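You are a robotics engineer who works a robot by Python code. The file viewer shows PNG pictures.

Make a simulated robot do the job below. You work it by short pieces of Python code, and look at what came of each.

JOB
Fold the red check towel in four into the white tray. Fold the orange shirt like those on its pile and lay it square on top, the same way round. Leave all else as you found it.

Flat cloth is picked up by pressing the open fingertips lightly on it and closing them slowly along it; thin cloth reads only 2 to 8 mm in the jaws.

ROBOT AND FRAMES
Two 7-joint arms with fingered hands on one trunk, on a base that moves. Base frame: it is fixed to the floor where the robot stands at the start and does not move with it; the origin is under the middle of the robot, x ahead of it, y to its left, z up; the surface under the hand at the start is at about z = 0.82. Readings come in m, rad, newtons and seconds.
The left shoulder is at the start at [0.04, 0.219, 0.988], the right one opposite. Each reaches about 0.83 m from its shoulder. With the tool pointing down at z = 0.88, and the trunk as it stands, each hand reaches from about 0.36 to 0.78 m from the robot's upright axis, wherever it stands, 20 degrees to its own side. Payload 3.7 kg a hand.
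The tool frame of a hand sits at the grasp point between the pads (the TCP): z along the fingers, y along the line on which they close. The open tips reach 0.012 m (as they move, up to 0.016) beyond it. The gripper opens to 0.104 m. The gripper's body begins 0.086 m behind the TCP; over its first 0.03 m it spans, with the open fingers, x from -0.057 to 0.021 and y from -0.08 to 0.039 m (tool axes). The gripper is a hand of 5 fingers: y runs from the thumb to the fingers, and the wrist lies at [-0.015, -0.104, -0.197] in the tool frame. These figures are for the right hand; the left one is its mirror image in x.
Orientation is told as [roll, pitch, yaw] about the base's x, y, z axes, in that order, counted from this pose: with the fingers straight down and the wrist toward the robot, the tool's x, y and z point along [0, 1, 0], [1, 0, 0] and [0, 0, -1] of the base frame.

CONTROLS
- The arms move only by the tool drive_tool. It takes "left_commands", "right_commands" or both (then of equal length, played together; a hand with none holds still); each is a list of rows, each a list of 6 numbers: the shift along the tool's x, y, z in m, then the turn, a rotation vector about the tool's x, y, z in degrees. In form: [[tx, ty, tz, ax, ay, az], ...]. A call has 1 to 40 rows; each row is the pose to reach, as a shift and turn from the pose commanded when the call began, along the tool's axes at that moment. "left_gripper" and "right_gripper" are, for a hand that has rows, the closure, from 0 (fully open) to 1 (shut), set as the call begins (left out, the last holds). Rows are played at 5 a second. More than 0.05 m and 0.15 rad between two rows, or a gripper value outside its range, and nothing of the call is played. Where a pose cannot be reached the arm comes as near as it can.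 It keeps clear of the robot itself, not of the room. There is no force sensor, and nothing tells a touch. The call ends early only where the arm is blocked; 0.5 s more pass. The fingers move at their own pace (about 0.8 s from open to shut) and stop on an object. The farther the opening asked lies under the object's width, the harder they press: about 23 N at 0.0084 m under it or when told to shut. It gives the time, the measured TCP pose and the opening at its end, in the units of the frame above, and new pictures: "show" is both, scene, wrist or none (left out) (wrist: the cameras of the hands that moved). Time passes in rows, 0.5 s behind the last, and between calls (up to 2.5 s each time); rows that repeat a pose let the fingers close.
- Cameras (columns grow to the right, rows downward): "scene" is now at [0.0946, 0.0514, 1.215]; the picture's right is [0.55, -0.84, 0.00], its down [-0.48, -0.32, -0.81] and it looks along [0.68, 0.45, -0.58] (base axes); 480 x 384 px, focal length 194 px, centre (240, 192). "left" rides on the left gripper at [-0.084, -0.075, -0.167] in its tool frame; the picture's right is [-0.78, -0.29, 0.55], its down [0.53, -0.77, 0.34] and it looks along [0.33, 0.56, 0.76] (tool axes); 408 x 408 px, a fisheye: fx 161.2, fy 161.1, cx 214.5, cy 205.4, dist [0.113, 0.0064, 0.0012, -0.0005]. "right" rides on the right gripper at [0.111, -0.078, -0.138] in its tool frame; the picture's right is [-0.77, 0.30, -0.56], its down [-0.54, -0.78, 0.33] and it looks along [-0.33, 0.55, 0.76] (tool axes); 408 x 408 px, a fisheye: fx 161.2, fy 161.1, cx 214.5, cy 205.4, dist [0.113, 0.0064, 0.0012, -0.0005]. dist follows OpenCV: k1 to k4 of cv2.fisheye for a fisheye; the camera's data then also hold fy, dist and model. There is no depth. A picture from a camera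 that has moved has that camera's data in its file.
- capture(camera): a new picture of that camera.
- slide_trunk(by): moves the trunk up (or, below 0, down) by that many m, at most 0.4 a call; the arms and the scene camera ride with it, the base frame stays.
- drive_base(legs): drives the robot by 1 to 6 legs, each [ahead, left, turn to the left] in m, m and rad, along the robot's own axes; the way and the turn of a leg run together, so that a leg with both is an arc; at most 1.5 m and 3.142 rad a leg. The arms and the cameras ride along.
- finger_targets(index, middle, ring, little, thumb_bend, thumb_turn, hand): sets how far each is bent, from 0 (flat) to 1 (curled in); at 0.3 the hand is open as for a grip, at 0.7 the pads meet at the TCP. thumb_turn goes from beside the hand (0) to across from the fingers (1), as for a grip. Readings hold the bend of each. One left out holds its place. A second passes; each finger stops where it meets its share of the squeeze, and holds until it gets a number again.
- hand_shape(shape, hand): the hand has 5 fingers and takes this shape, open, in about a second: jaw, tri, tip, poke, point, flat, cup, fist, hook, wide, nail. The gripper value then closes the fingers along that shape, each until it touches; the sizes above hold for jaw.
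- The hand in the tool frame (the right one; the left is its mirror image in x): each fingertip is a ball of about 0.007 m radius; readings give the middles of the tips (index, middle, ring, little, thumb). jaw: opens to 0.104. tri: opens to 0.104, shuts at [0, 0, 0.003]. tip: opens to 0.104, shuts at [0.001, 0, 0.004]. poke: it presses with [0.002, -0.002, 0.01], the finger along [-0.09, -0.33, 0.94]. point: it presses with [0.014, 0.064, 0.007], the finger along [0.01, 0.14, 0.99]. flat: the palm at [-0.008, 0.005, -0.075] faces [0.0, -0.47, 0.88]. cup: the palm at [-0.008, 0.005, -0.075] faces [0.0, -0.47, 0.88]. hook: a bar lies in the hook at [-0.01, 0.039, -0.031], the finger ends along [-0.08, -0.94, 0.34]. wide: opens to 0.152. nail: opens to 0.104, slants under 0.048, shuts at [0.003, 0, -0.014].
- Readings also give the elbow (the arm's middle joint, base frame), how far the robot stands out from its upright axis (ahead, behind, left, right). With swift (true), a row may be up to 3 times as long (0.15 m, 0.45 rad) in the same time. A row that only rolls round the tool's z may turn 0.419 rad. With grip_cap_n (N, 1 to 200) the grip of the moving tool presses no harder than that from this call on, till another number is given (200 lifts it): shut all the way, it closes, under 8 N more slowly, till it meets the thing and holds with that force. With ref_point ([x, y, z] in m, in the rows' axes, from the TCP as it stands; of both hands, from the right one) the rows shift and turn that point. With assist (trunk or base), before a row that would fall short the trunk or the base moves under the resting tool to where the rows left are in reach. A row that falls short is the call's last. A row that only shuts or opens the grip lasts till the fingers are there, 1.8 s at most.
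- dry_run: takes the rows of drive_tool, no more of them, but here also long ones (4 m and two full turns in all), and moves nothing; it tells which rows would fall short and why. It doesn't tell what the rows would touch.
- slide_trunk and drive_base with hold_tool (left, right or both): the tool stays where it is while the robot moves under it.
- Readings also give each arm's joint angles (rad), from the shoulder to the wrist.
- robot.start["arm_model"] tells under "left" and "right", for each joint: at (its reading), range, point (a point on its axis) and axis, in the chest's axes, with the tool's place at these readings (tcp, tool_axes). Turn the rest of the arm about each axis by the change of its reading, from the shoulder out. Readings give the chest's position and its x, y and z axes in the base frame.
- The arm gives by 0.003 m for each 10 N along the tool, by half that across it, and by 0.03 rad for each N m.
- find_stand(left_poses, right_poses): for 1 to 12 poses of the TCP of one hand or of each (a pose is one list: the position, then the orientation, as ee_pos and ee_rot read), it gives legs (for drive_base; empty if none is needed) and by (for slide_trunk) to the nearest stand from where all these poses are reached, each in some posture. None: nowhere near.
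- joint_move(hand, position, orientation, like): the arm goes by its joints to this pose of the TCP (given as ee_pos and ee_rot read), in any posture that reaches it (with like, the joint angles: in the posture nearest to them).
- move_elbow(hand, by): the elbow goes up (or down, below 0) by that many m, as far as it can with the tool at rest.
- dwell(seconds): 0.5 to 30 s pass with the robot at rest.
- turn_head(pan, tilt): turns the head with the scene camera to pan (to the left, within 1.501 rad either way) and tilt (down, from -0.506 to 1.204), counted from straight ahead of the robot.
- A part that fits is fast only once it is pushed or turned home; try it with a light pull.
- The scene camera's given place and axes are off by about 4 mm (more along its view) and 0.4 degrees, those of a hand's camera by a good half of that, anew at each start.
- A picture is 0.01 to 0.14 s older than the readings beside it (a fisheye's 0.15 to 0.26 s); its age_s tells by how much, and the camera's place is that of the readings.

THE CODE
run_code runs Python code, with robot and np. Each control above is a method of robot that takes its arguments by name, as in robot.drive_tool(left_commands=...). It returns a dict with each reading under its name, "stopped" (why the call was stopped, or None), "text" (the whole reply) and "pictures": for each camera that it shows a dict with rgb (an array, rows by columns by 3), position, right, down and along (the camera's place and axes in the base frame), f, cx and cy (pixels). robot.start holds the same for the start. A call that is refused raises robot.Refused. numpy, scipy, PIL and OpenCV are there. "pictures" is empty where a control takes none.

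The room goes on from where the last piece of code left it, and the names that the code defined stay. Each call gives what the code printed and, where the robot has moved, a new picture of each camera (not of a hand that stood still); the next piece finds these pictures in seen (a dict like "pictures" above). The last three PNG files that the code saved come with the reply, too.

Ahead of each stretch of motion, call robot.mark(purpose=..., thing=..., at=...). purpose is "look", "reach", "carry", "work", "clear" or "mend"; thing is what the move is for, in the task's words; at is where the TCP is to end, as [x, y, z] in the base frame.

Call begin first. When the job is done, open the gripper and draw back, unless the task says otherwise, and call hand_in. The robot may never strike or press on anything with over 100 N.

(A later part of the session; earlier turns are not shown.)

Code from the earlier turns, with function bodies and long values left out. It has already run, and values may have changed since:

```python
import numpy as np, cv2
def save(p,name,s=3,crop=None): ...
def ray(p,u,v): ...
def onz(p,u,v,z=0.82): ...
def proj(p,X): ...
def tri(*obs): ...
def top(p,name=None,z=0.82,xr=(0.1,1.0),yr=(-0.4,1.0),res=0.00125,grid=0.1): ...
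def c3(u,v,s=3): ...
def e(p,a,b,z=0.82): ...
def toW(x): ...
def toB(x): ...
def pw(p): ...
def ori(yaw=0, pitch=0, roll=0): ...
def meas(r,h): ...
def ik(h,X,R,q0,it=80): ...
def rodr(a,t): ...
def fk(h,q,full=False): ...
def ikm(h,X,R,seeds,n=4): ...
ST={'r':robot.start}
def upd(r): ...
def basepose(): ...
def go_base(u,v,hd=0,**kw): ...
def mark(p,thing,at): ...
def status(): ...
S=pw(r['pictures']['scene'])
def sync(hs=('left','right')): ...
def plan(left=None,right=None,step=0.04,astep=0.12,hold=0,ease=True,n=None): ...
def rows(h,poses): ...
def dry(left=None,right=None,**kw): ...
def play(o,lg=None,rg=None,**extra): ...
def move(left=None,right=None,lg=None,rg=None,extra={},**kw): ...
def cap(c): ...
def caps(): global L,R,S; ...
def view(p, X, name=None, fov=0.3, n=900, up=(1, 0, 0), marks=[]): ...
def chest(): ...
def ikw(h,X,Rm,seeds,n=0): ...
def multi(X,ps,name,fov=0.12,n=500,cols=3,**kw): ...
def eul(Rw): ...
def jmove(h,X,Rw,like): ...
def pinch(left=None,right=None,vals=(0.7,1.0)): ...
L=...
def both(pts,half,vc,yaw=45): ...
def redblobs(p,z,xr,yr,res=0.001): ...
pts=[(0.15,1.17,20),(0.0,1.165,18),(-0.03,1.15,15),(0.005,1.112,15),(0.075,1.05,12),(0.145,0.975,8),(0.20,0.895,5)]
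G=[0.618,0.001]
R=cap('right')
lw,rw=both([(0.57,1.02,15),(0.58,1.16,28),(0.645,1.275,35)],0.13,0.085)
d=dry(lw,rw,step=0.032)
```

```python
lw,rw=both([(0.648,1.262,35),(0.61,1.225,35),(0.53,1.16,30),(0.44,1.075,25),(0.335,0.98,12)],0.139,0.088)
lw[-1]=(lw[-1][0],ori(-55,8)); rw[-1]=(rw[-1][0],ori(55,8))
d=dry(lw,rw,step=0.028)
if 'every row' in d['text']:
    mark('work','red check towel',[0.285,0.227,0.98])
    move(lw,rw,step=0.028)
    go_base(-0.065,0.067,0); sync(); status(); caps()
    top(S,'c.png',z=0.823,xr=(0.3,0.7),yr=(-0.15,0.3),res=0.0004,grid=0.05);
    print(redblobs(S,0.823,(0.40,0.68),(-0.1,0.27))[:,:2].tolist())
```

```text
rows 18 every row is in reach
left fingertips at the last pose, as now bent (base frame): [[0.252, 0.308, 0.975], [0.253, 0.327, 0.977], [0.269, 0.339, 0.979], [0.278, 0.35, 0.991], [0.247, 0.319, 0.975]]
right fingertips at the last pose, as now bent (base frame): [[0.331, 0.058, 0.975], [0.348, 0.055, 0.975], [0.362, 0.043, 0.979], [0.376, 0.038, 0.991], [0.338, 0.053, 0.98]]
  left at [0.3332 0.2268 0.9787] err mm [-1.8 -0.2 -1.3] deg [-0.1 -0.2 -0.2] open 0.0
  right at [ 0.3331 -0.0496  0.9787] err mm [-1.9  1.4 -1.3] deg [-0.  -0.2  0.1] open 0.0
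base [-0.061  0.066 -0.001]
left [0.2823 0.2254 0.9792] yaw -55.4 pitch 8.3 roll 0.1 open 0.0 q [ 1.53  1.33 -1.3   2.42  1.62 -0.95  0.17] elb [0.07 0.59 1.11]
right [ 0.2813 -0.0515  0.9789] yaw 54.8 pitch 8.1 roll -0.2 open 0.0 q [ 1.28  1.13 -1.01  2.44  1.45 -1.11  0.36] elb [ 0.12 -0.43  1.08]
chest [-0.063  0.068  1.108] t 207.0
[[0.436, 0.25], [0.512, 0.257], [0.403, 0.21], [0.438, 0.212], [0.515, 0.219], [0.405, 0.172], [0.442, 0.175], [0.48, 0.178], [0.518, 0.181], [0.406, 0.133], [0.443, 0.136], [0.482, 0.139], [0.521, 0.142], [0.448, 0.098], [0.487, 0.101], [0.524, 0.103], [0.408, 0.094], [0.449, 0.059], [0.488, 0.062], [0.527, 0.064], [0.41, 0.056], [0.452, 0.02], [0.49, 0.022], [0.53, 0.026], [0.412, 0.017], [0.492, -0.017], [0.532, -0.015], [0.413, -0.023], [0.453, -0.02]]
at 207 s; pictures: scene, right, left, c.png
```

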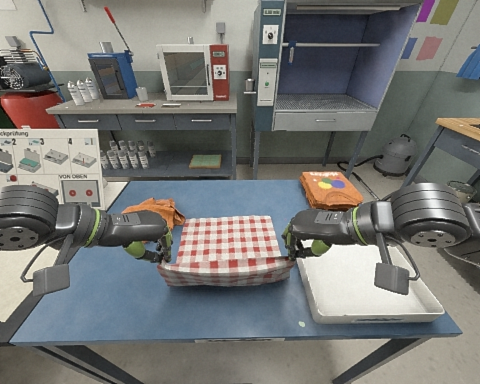

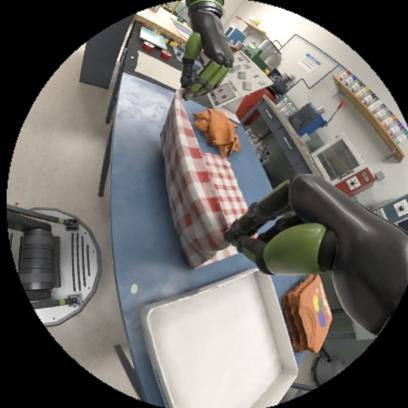

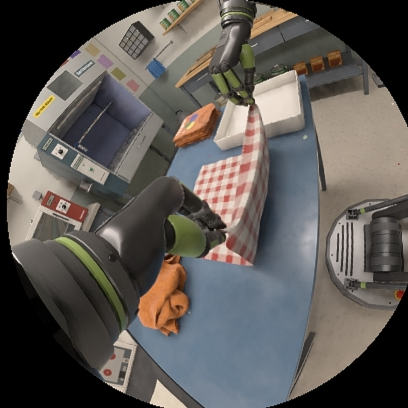

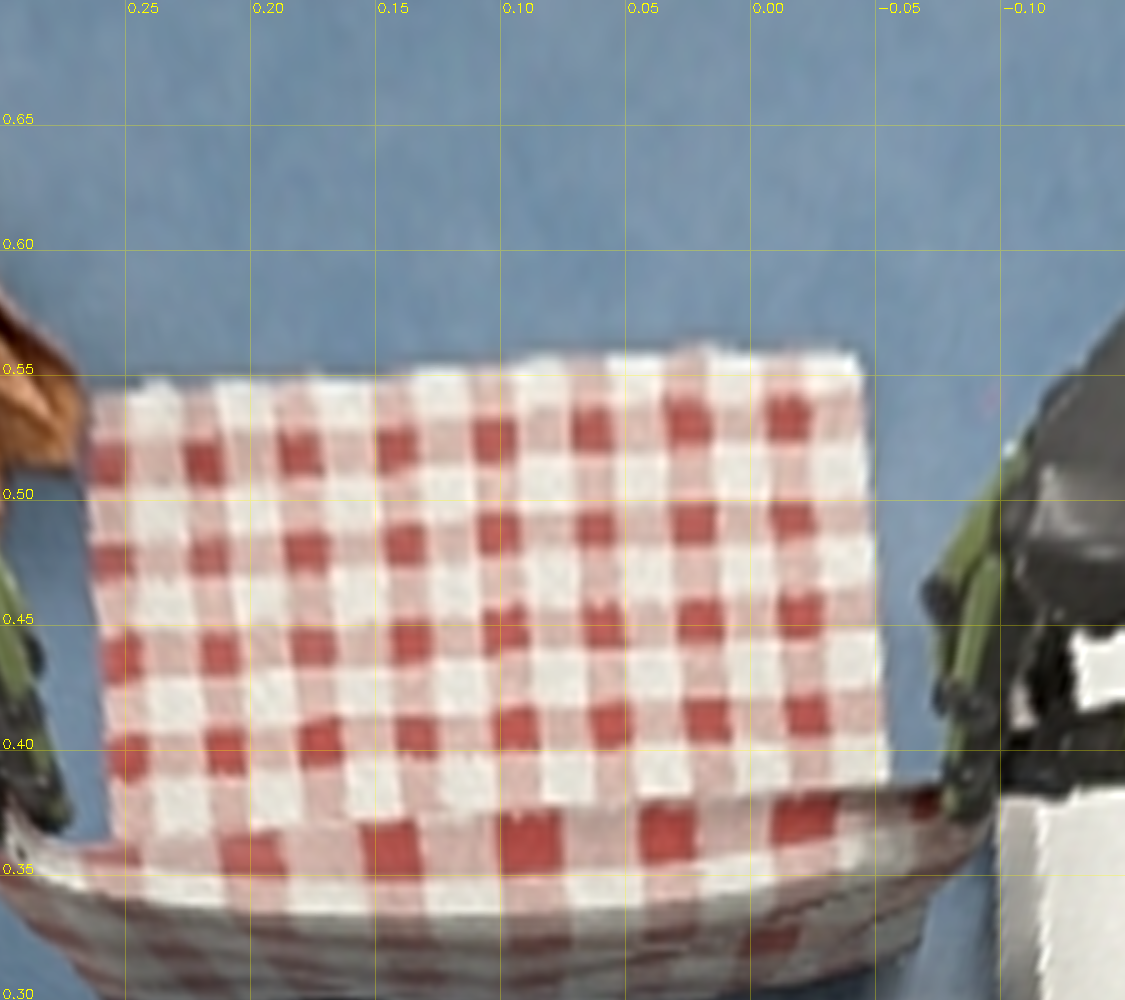

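```python
va=view(L,[0.36,0.2,0.87],'a.png',fov=0.35,up=(0,0,1),n=900);vb=view(R,[0.36,0.0,0.87],'b.png',fov=0.35,up=(0,0,1),n=900);vc=view(S,[0.33,0.1,0.87],'c.png',fov=0.42,up=(0,0,1),n=900);
```

```text
at 207 s; pictures: a.png, b.png, c.png
```

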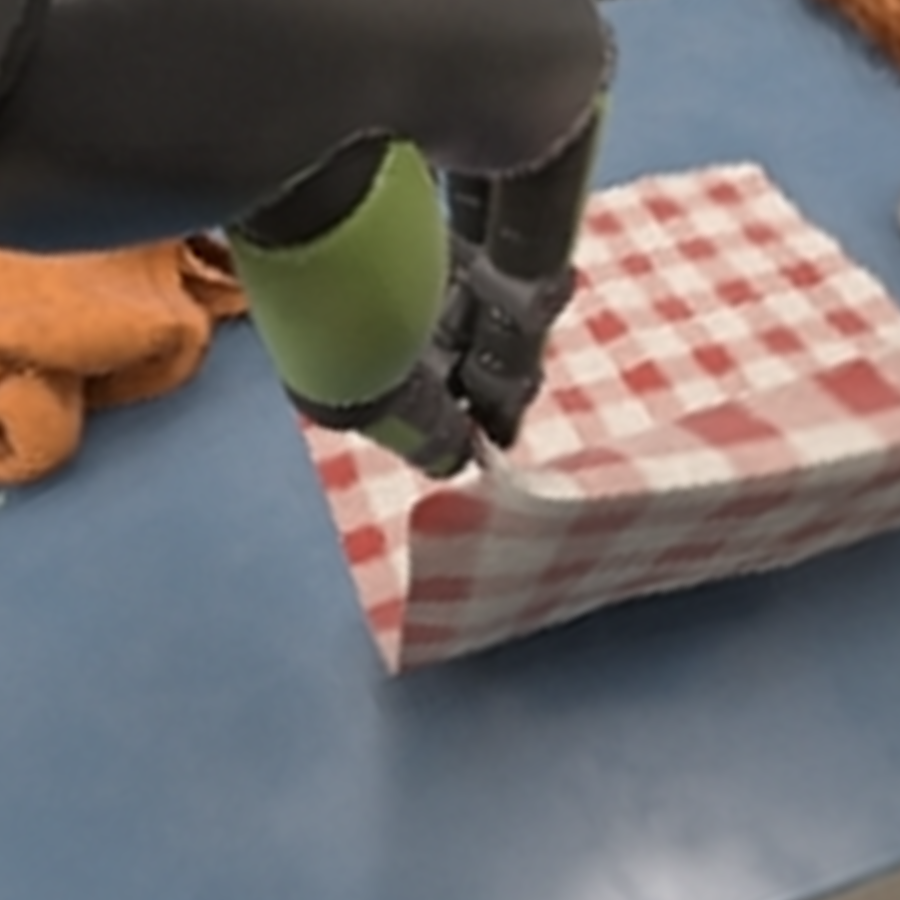

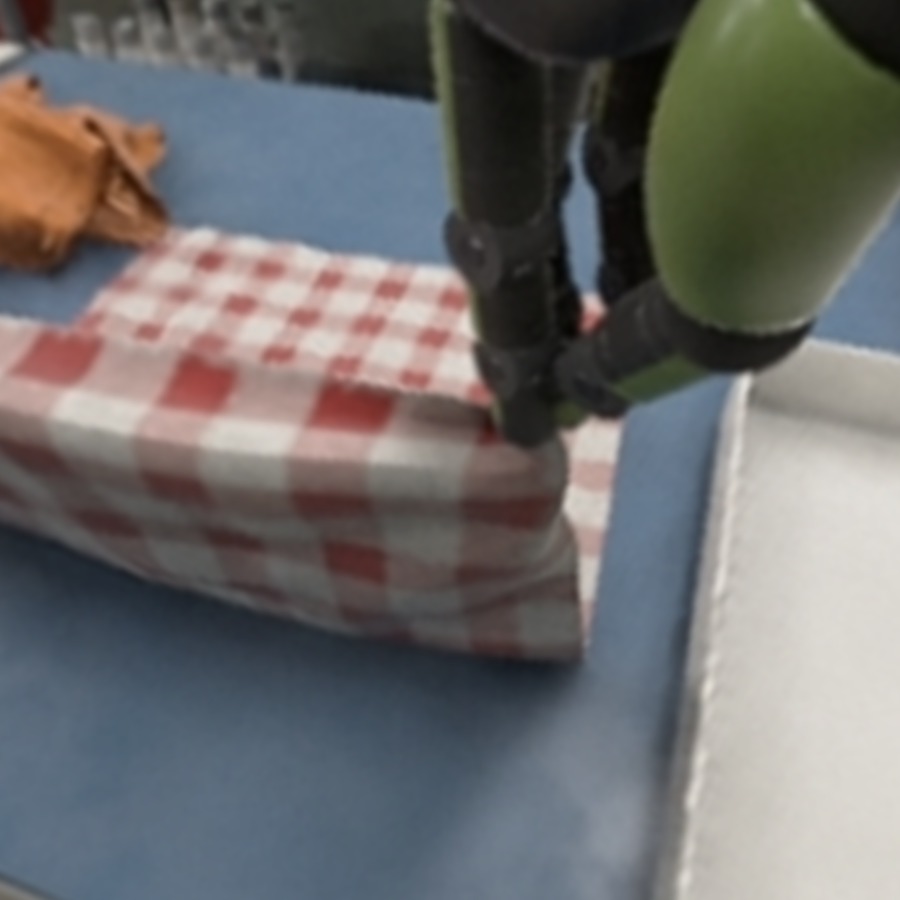

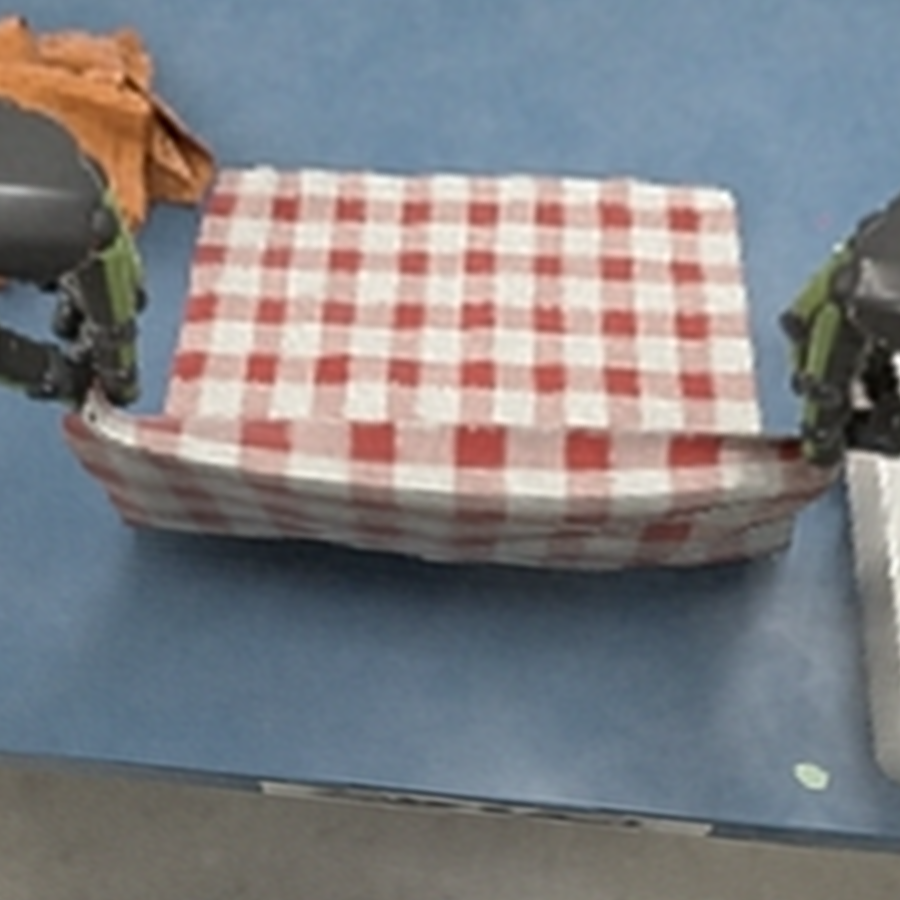

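```python
mark('work','red check towel',[0.24,0.205,0.98])
go_base(-0.105,0.045,0); sync(); status(); caps()
top(S,'c.png',z=0.823,xr=(0.25,0.65),yr=(-0.15,0.33),res=0.0004,grid=0.05);
print(redblobs(S,0.823,(0.35,0.68),(-0.1,0.28))[:,:2].tolist())
```

```text
base [-0.107  0.045  0.001]
left [0.2381 0.2036 0.9794] yaw -55.4 pitch 8.3 roll 0.2 open 0.0 q [ 1.53  1.33 -1.3   2.43  1.61 -0.95  0.17] elb [0.03 0.57 1.11]
right [ 0.238  -0.0727  0.9789] yaw 54.8 pitch 8.2 roll -0.2 open 0.0 q [ 1.28  1.13 -1.01  2.45  1.45 -1.11  0.36] elb [ 0.08 -0.45  1.08]
chest [-0.107  0.047  1.108] t 208.5
[[0.362, 0.235], [0.402, 0.239], [0.482, 0.212], [0.368, 0.197], [0.406, 0.202], [0.487, 0.176], [0.373, 0.159], [0.449, 0.17], [0.492, 0.136], [0.378, 0.121], [0.415, 0.126], [0.454, 0.13], [0.498, 0.098], [0.383, 0.081], [0.422, 0.088], [0.461, 0.093], [0.504, 0.058], [0.387, 0.044], [0.426, 0.048], [0.465, 0.054], [0.508, 0.02], [0.354, -0.001], [0.392, 0.005], [0.43, 0.01], [0.468, 0.015], [0.356, -0.04], [0.395, -0.034], [0.434, -0.029], [0.472, -0.024], [0.513, -0.02]]
at 209 s; pictures: scene, right, left, c.png
```

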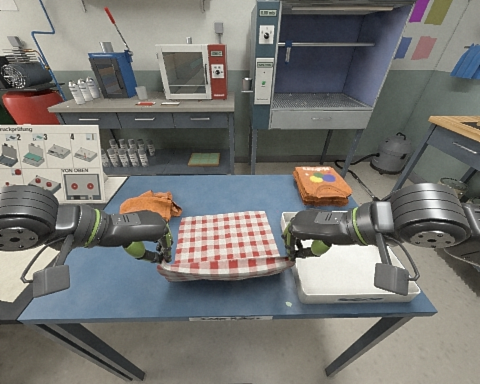

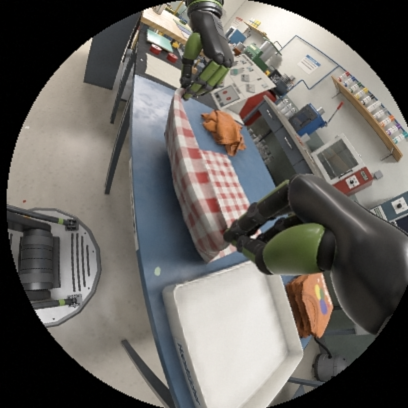

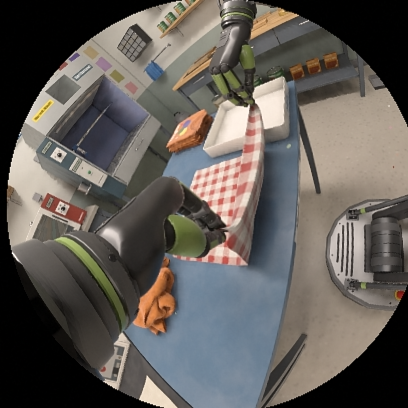

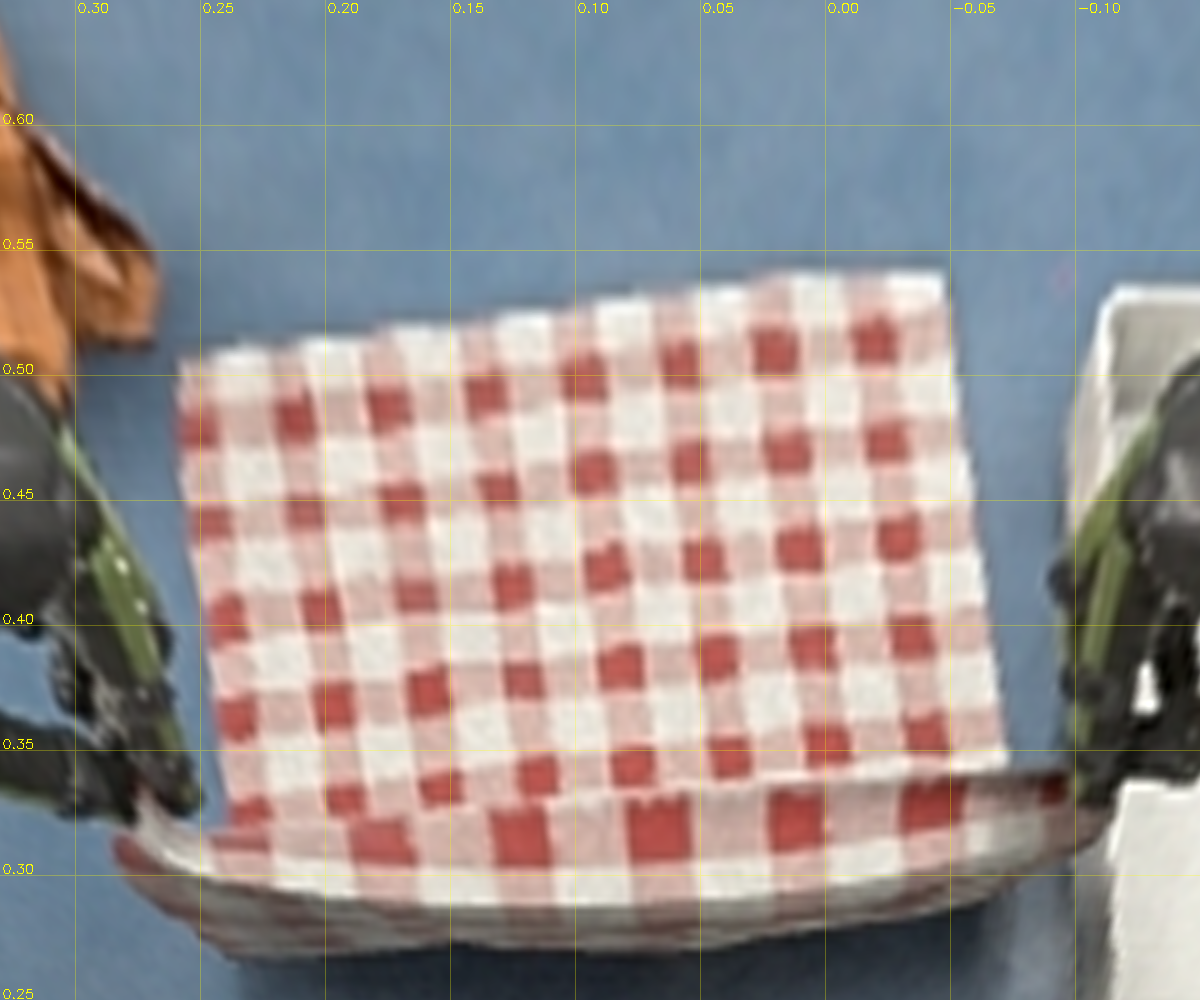

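```python
e1=np.array([0.993,0.117,0]); TL=np.array([0.505,0.239,0]); TR=np.array([0.520,-0.036,0])
pts=[(-0.218,0.985,0.3),(-0.138,0.978,0.6),(-0.073,0.945,0.85),(-0.026,0.89,1),(0,0.848,1)]
lw=[(TL+s*e1+[0,0,z],ori(-55+15*f,8-5*f)) for s,z,f in pts]
rw=[(TR+s*e1+[0,0,z-0.003],ori(55-4*f,8-5*f)) for s,z,f in pts]
d=dry(lw,rw,step=0.025)
if 'every row' in d['text']:
    mark('work','red check towel',lw[-1][0])
    move(lw,rw,step=0.025)
    caps()
    view(L,[0.49,0.22,0.835],'a.png',fov=0.22,up=(0,0,1),n=700);view(R,[0.51,-0.02,0.835],'b.png',fov=0.22,up=(0,0,1),n=700)
    top(S,'c.png',z=0.828,xr=(0.25,0.65),yr=(-0.15,0.33),res=0.0005,grid=0.05);
    print(redblobs(S,0.828,(0.28,0.6),(-0.1,0.27))[:,:2].tolist())
```

```text
rows 16 every row is in reach
left fingertips at the last pose, as now bent (base frame): [[0.415, 0.371, 0.843], [0.411, 0.39, 0.846], [0.424, 0.405, 0.847], [0.43, 0.417, 0.859], [0.408, 0.38, 0.844]]
right fingertips at the last pose, as now bent (base frame): [[0.504, 0.126, 0.84], [0.522, 0.124, 0.84], [0.535, 0.11, 0.844], [0.549, 0.106, 0.856], [0.512, 0.123, 0.845]]
  left at [0.5067 0.2394 0.8467] err mm [ 1.7  0.4 -1.3] deg [-0.   0.1 -0.1] open 0.0
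  right at [ 0.5215 -0.0352  0.8439] err mm [ 1.5  0.8 -1.1] deg [0.2 0.1 0. ] open 0.0
[[0.479, 0.25], [0.355, 0.234], [0.394, 0.237], [0.433, 0.241], [0.482, 0.215], [0.355, 0.195], [0.393, 0.199], [0.433, 0.205], [0.483, 0.175], [0.358, 0.157], [0.398, 0.162], [0.436, 0.167], [0.484, 0.134], [0.503, 0.14], [0.364, 0.118], [0.401, 0.123], [0.439, 0.128], [0.508, 0.101], [0.339, 0.074], [0.37, 0.082], [0.409, 0.084], [0.444, 0.09], [0.486, 0.093], [0.514, 0.062], [0.415, 0.048], [0.491, 0.054], [0.392, 0.009], [0.437, 0.014], [0.441, -0.018], [0.499, 0.014], [0.401, -0.027]]
at 212 s; pictures: scene, right, left, a.png, b.png, c.png
```

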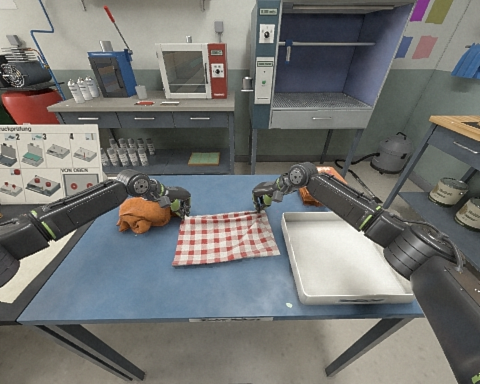

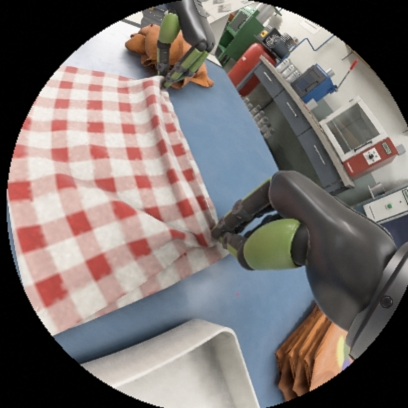

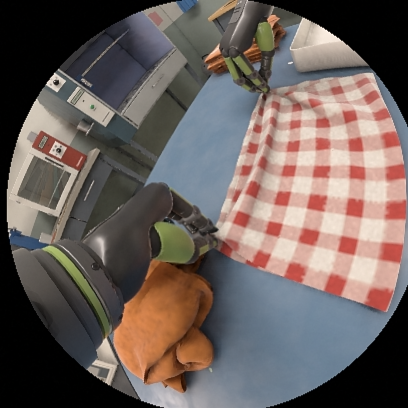

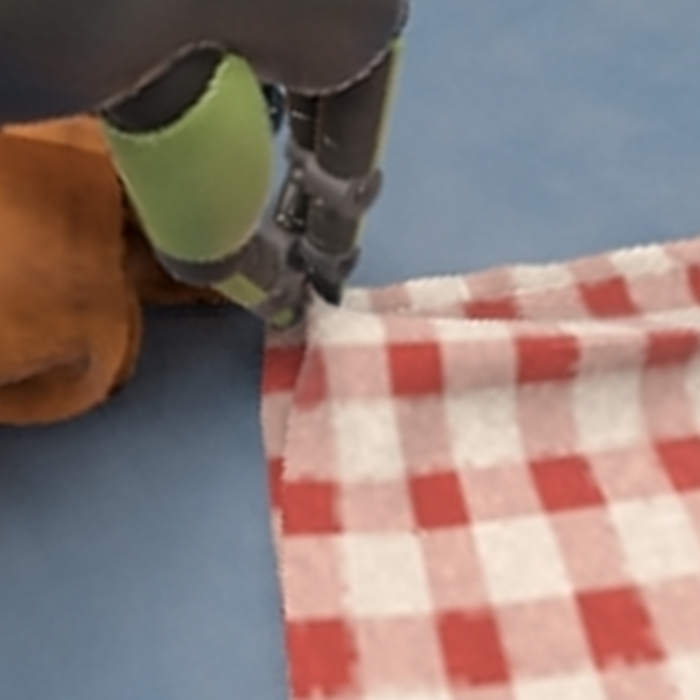

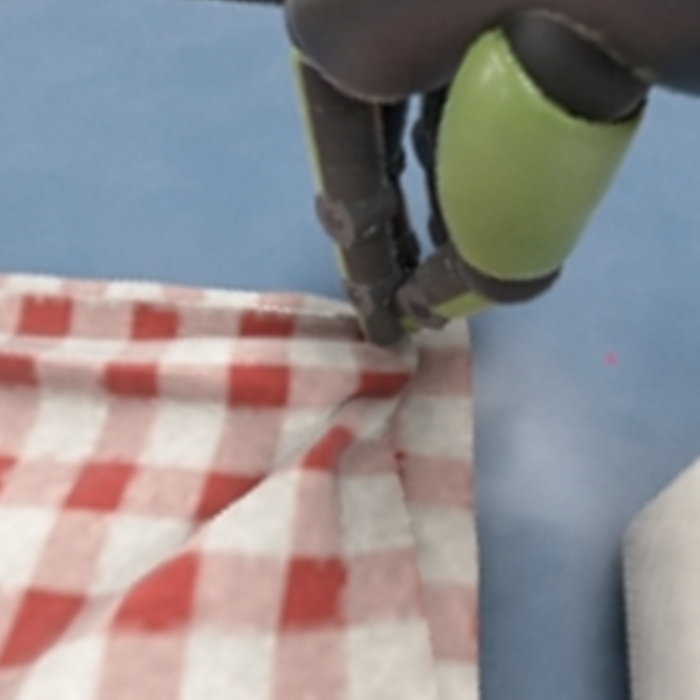

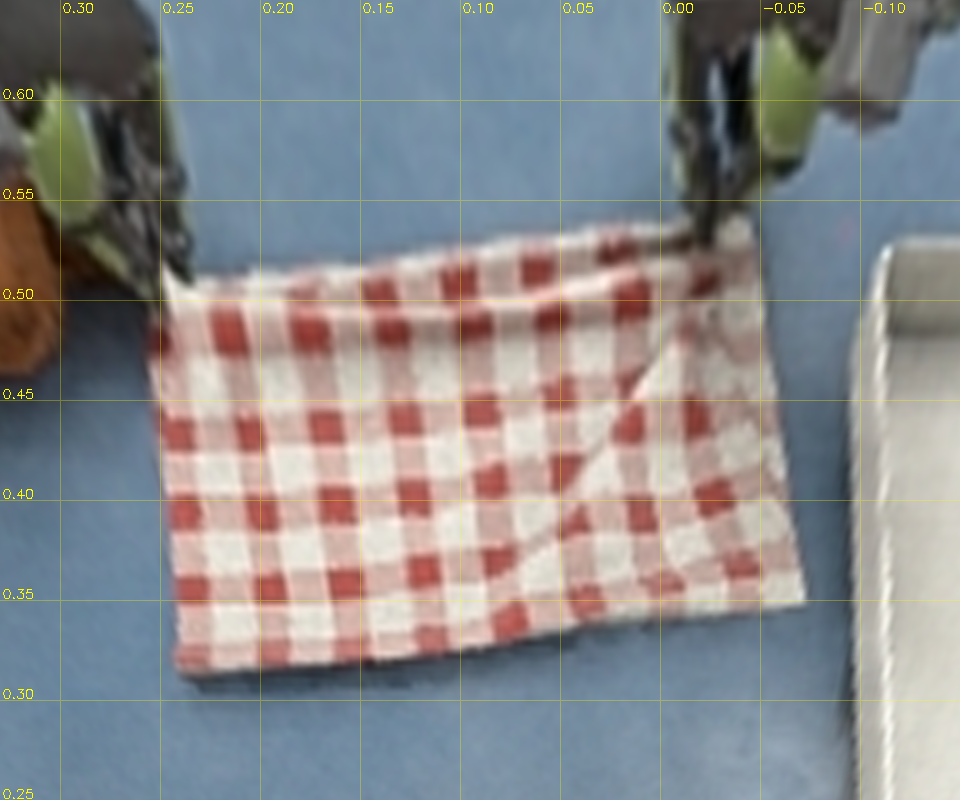

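```python
TL=np.array([0.507,0.241,0]); TR=np.array([0.522,-0.042,0])
pts=[(-0.04,0.895,1),(-0.12,0.965,0.6),(-0.235,0.98,0.2),(-0.20,0.98,0.3),(-0.138,0.962,0.6),(-0.073,0.918,0.85),(-0.028,0.873,1),(0.0,0.846,1)]
lw=[(TL+s*e1+[0,0,z],ori(-55+15*f,8-5*f)) for s,z,f in pts]
rw=[(TR+s*e1+[0,0,z-0.003],ori(55-4*f,8-5*f)) for s,z,f in pts]
d=dry(lw,rw,step=0.025)
if 'every row' in d['text']:
    mark('mend','red check towel',lw[-1][0])
    move(lw,rw,step=0.025)
    caps()
    view(L,[0.49,0.22,0.835],'a.png',fov=0.22,up=(0,0,1),n=700);view(R,[0.51,-0.02,0.835],'b.png',fov=0.22,up=(0,0,1),n=700)
    top(S,'c.png',z=0.828,xr=(0.25,0.65),yr=(-0.15,0.33),res=0.0005,grid=0.05);
```

```text
rows 25 every row is in reach
left fingertips at the last pose, as now bent (base frame): [[0.416, 0.373, 0.841], [0.412, 0.392, 0.844], [0.425, 0.408, 0.845], [0.432, 0.42, 0.857], [0.409, 0.383, 0.842]]
right fingertips at the last pose, as now bent (base frame): [[0.508, 0.121, 0.838], [0.526, 0.119, 0.838], [0.538, 0.105, 0.842], [0.553, 0.101, 0.854], [0.515, 0.117, 0.843]]
  left at [0.5084 0.2409 0.8456] err mm [ 1.4 -0.1 -0.4] deg [-0.   0.1 -0.1] open 0.0
  right at [ 0.5228 -0.0399  0.8425] err mm [ 0.8  2.1 -0.5] deg [0.3 0.1 0.2] open 0.0
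at 218 s; pictures: scene, right, a.png, b.png, c.png
```

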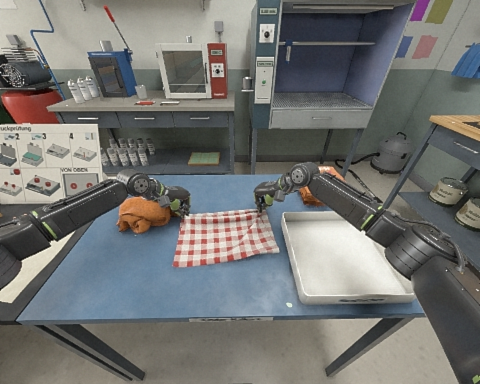

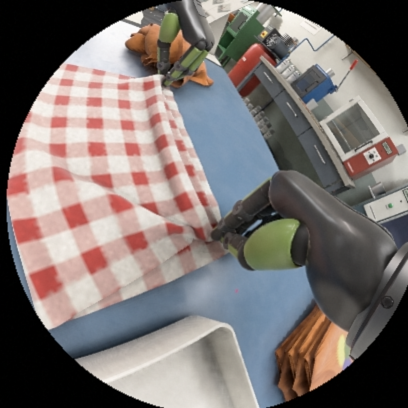

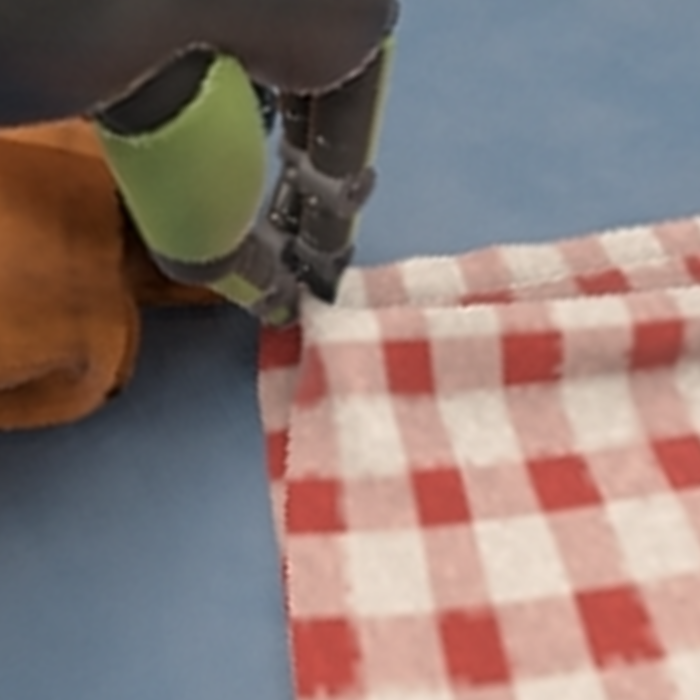

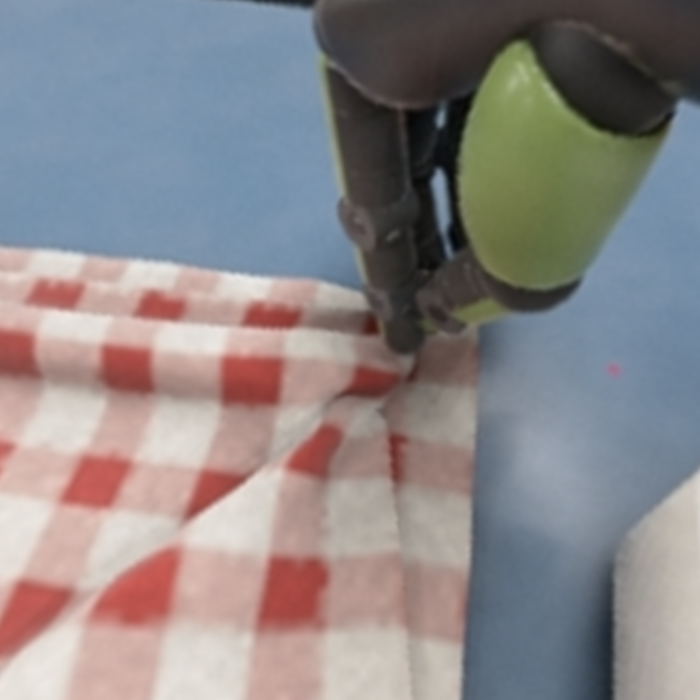

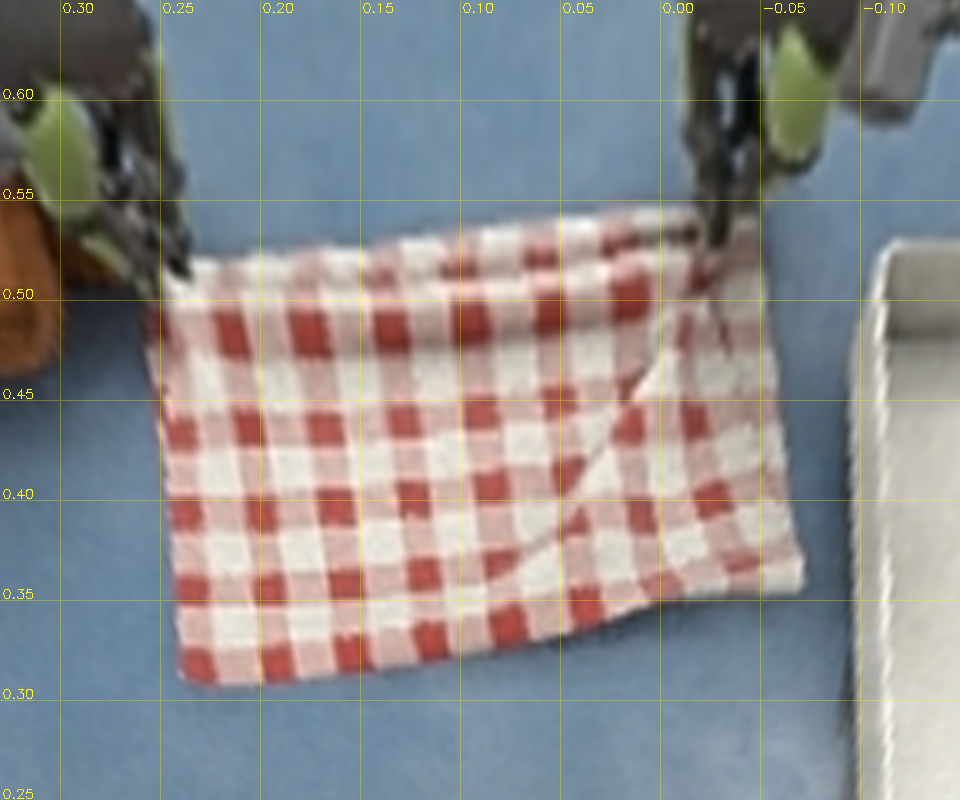

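```python
mark('clear','red check towel',[0.50,0.24,0.91])
move([[0.509,0.242,0.848]],[[0.525,-0.045,0.846]],lg=0.6,rg=0.55,n=2)
lw=[([0.509,0.242,0.89],ori(-42)),([0.51,0.25,0.93],ori(-65))]
rw=[([0.525,-0.045,0.895],ori(52)),([0.36,0.12,0.94],ori(70))]
d=dry(lw,rw)
if 'every row' in d['text']:
    mark('reach','red check towel',[0.36,0.12,0.94])
    move(lw,rw); status(); caps()
    kw=dict(xr=(0.25,0.62),yr=(-0.12,0.33),res=0.0005,grid=0.05)
    top(S,'c.png',z=0.828,**kw);top(L,'a.png',z=0.83,**kw);top(R,'b.png',z=0.826,**kw)
```

```text
left at [0.5105 0.2431 0.8473] err mm [ 1.5  1.1 -0.7] deg [ 0.1 -0.   0. ] open 0.0428
  right at [ 0.5264 -0.0444  0.845 ] err mm [ 1.4  0.6 -1. ] deg [ 0.2 -0.   0.1] open 0.0496
rows 11 every row is in reach
left fingertips at the last pose, as now bent (base frame): [[0.428, 0.367, 0.925], [0.441, 0.378, 0.925], [0.454, 0.389, 0.929], [0.466, 0.397, 0.941], [0.395, 0.413, 0.926]]
right fingertips at the last pose, as now bent (base frame): [[0.305, 0.255, 0.935], [0.322, 0.253, 0.935], [0.338, 0.252, 0.939], [0.354, 0.253, 0.951], [0.308, 0.19, 0.936]]
  left at [0.512  0.2503 0.9294] err mm [ 2.   0.3 -0.6] deg [0.2 0.1 0.2] open 0.0428
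  right at [0.362  0.1201 0.9391] err mm [ 2.   0.1 -0.9] deg [-0.3  0.1  0. ] open 0.047
left [0.512  0.2503 0.9294] yaw -64.8 pitch -0.2 roll 0.0 open 0.0428 q [ 1.47  0.63 -1.28  1.03  1.82 -1.26 -0.79] elb [0.2  0.44 1.09]
right [0.362  0.1201 0.9391] yaw 70.0 pitch -0.3 roll 0.0 open 0.047 q [ 1.39  0.3  -1.24  1.64  1.37 -1.21  0.06] elb [ 0.24 -0.25  1.06]
chest [-0.102  0.049  1.108] t 222.7
at 223 s; pictures: scene, right, left, c.png, a.png, b.png
```

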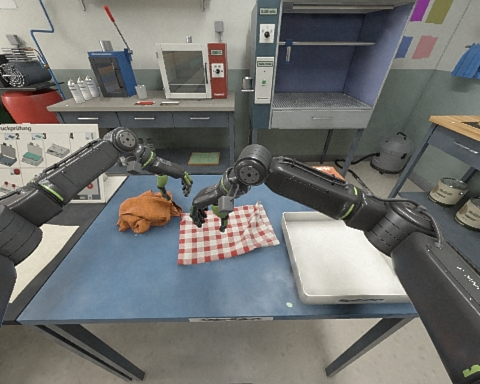

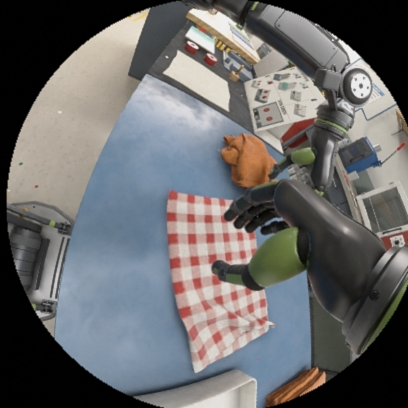

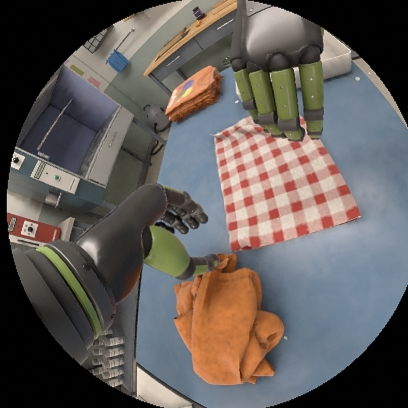

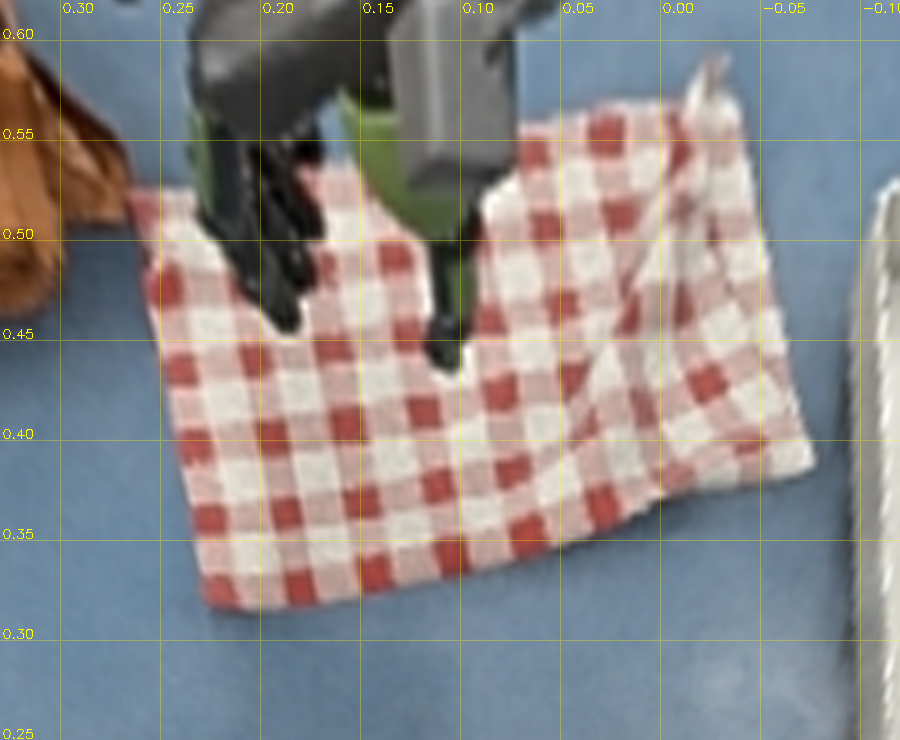

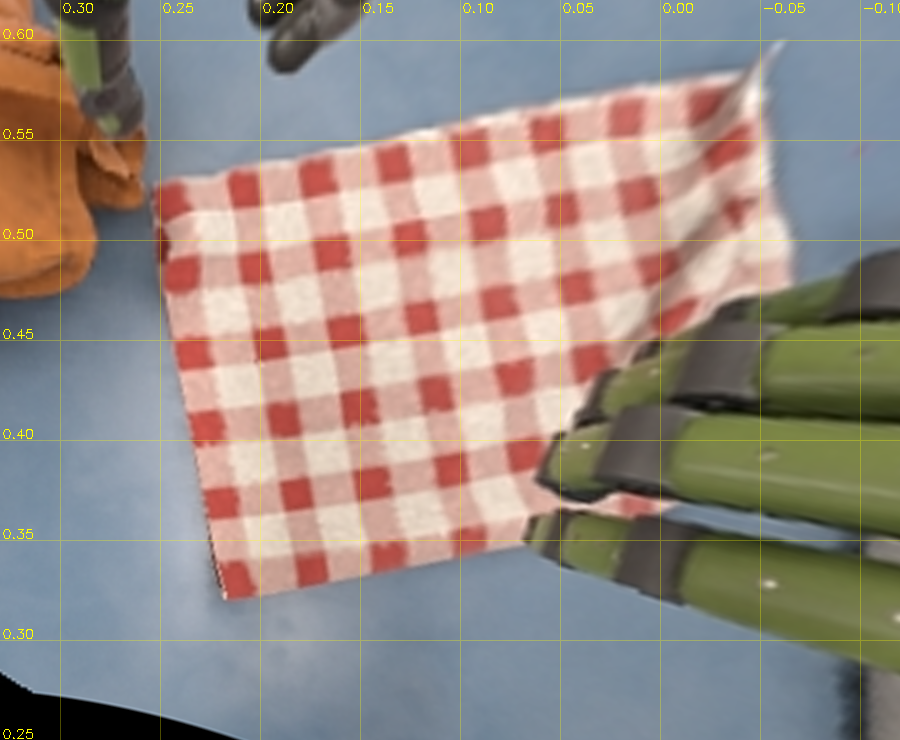

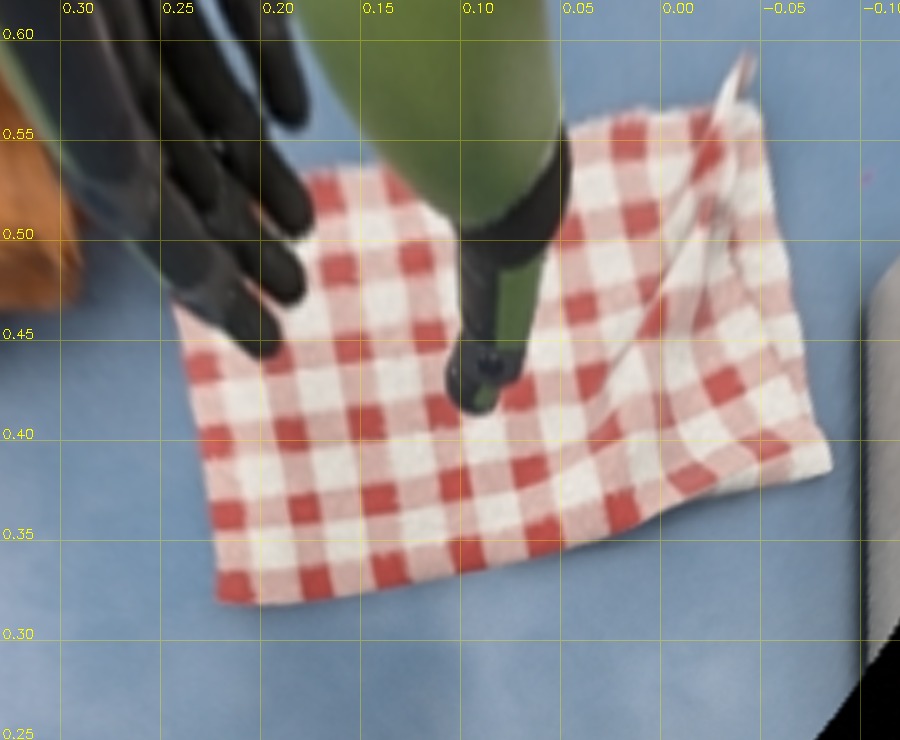

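```python
sync()
GL=np.array([0.509,0.226]); GR=np.array([0.348,0.201])
lw=[([*GL,0.875],ori(-79)),([*GL,0.831],ori(-80.5))]; rw=[([*GR,0.875],ori(94)),([*GR,0.8265],ori(97))]
d=dry(lw,rw,step=0.022)
if 'every row' in d['text']:
    mark('reach','red check towel',[*GL,0.831])
    move(lw,rw,lg=0.52,rg=0.52,step=0.022); caps()
    view(L,[*GL,0.83],'a.png',fov=0.16,up=(0,0,1),n=700,marks=[[*GL,0.83]]);view(R,[*GR,0.83],'b.png',fov=0.16,up=(0,0,1),n=700,marks=[[*GR,0.826]]);
```

```text
rows 9 every row is in reach
left fingertips at the last pose, as now bent (base frame): [[0.426, 0.34, 0.827], [0.441, 0.347, 0.827], [0.456, 0.354, 0.831], [0.47, 0.358, 0.843], [0.406, 0.393, 0.828]]
right fingertips at the last pose, as now bent (base frame): [[0.254, 0.322, 0.823], [0.27, 0.328, 0.823], [0.284, 0.335, 0.827], [0.298, 0.344, 0.839], [0.286, 0.267, 0.824]]
  left at [0.5094 0.2248 0.8356] err mm [ 0.4 -1.2  4.6] deg [-0.8 -0.3 -0.4] open 0.0498
  right at [0.3476 0.2016 0.829 ] err mm [-0.4  0.6  2.5] deg [ 0.  -0.3 -0.1] open 0.0496
at 225 s; pictures: scene, right, left, a.png, b.png
```

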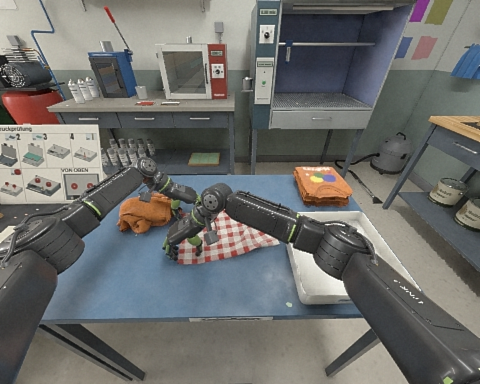

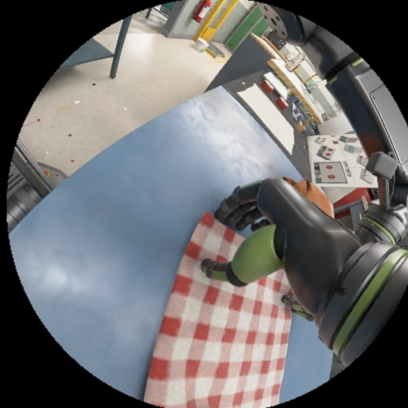

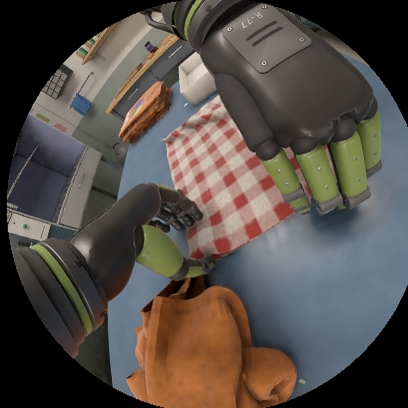

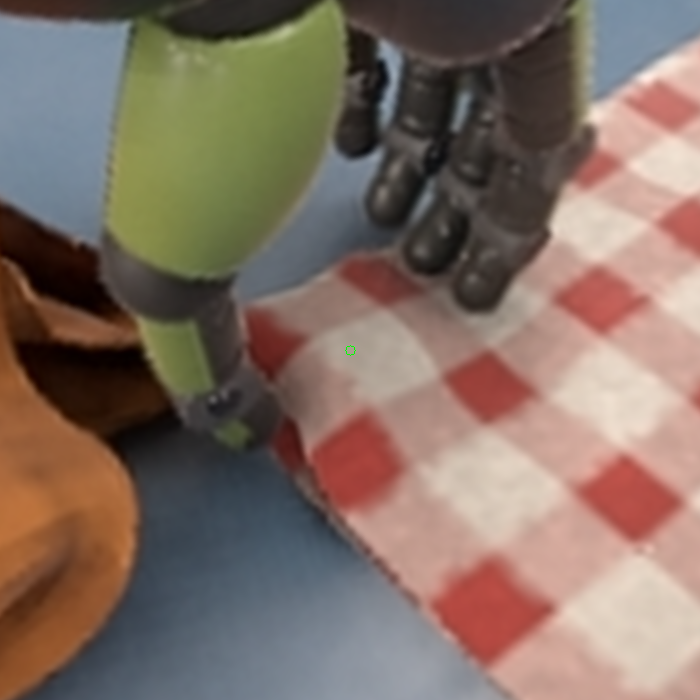

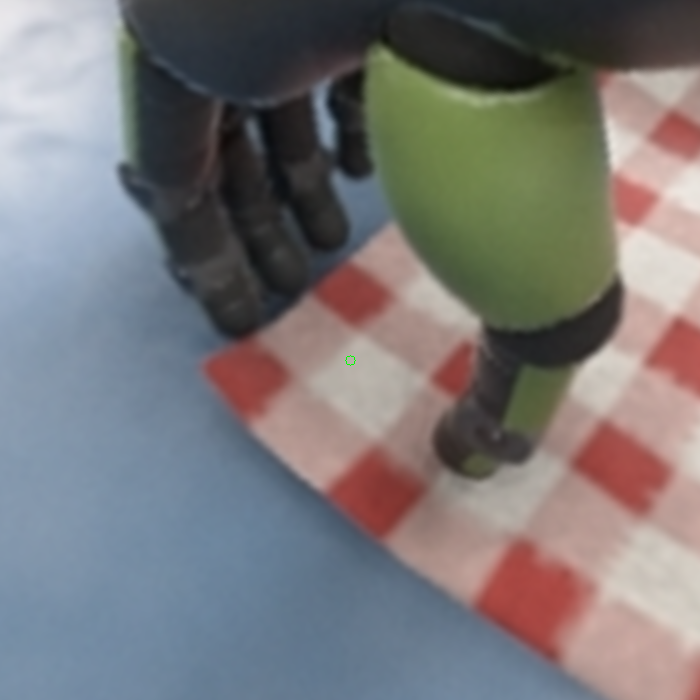

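```python
mark('work','red check towel',[*GL,0.90])
pinch([*GL,0.831],[*GR,0.826],vals=(0.7,0.85,1.0))
print(ST['r']['left_fingertips'],ST['r']['right_fingertips'])
move([[*GL,0.855],[GL[0]+0.003,GL[1]-0.015,0.90]],[[*GR,0.85],[GR[0]+0.003,GR[1]-0.015,0.895]],step=0.018)
print(ST['r']['left_fingertips'],ST['r']['right_fingertips'])
caps()
view(L,[0.49,0.21,0.87],'a.png',fov=0.2,up=(0,0,1),n=800);view(R,[0.37,0.18,0.87],'b.png',fov=0.22,up=(0,0,1),n=700);
```

```text
left at [0.5096 0.2239 0.8355] err mm [ 0.6 -2.1  4.5] deg [-0.9 -0.3 -0.5] open 0.032
  right at [0.3483 0.2011 0.829 ] err mm [0.3 0.1 3. ] deg [-0.1 -0.3 -0.1] open 0.0332
  left at [0.5093 0.2244 0.835 ] err mm [ 0.3 -1.6  4. ] deg [-0.7 -0.2 -0.5] open 0.0182
  right at [0.3479 0.2014 0.8275] err mm [-0.1  0.4  1.5] deg [ 0.2 -0.3 -0.1] open 0.0152
  left at [0.5093 0.2242 0.8358] err mm [ 0.3 -1.8  4.8] deg [-0.7 -0.2 -0.5] open 0.012
  right at [0.3476 0.2014 0.8285] err mm [-0.4  0.4  2.5] deg [ 0.2 -0.3 -0.1] open 0.008
[[-0.0064, 0.0117, 0.0025], [0.0116, 0.0117, 0.0026], [0.0284, 0.0071, -0.0004], [0.0419, 0.0097, -0.0119], [-0.0029, -0.0045, -0.001]] [[0.005, 0.0095, 0.0044], [-0.0112, 0.0092, 0.0026], [-0.0269, 0.006, 0.001], [-0.0428, 0.0069, -0.0116], [0.0012, -0.0038, 0.0001]]
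  left at [0.5117 0.2118 0.9003] err mm [-0.3  0.8  0.3] deg [-0.2  0.1 -0.4] open 0.0048
  right at [0.3515 0.1863 0.8961] err mm [0.5 0.3 1.1] deg [ 0.1 -0.3 -0.2] open 0.0012
[[-0.0055, 0.0104, 0.0042], [0.0108, 0.0076, 0.0028], [0.0275, 0.0047, 0.0005], [0.0423, 0.006, -0.0119], [-0.0042, -0.0042, 0.0003]] [[0.0093, 0.0084, 0.0041], [-0.0111, 0.0053, 0.0043], [-0.0273, 0.001, 0.0], [-0.0431, 0.0013, -0.0127], [0.0033, -0.0032, 0.0011]]
at 229 s; pictures: scene, right, left, a.png, b.png
```

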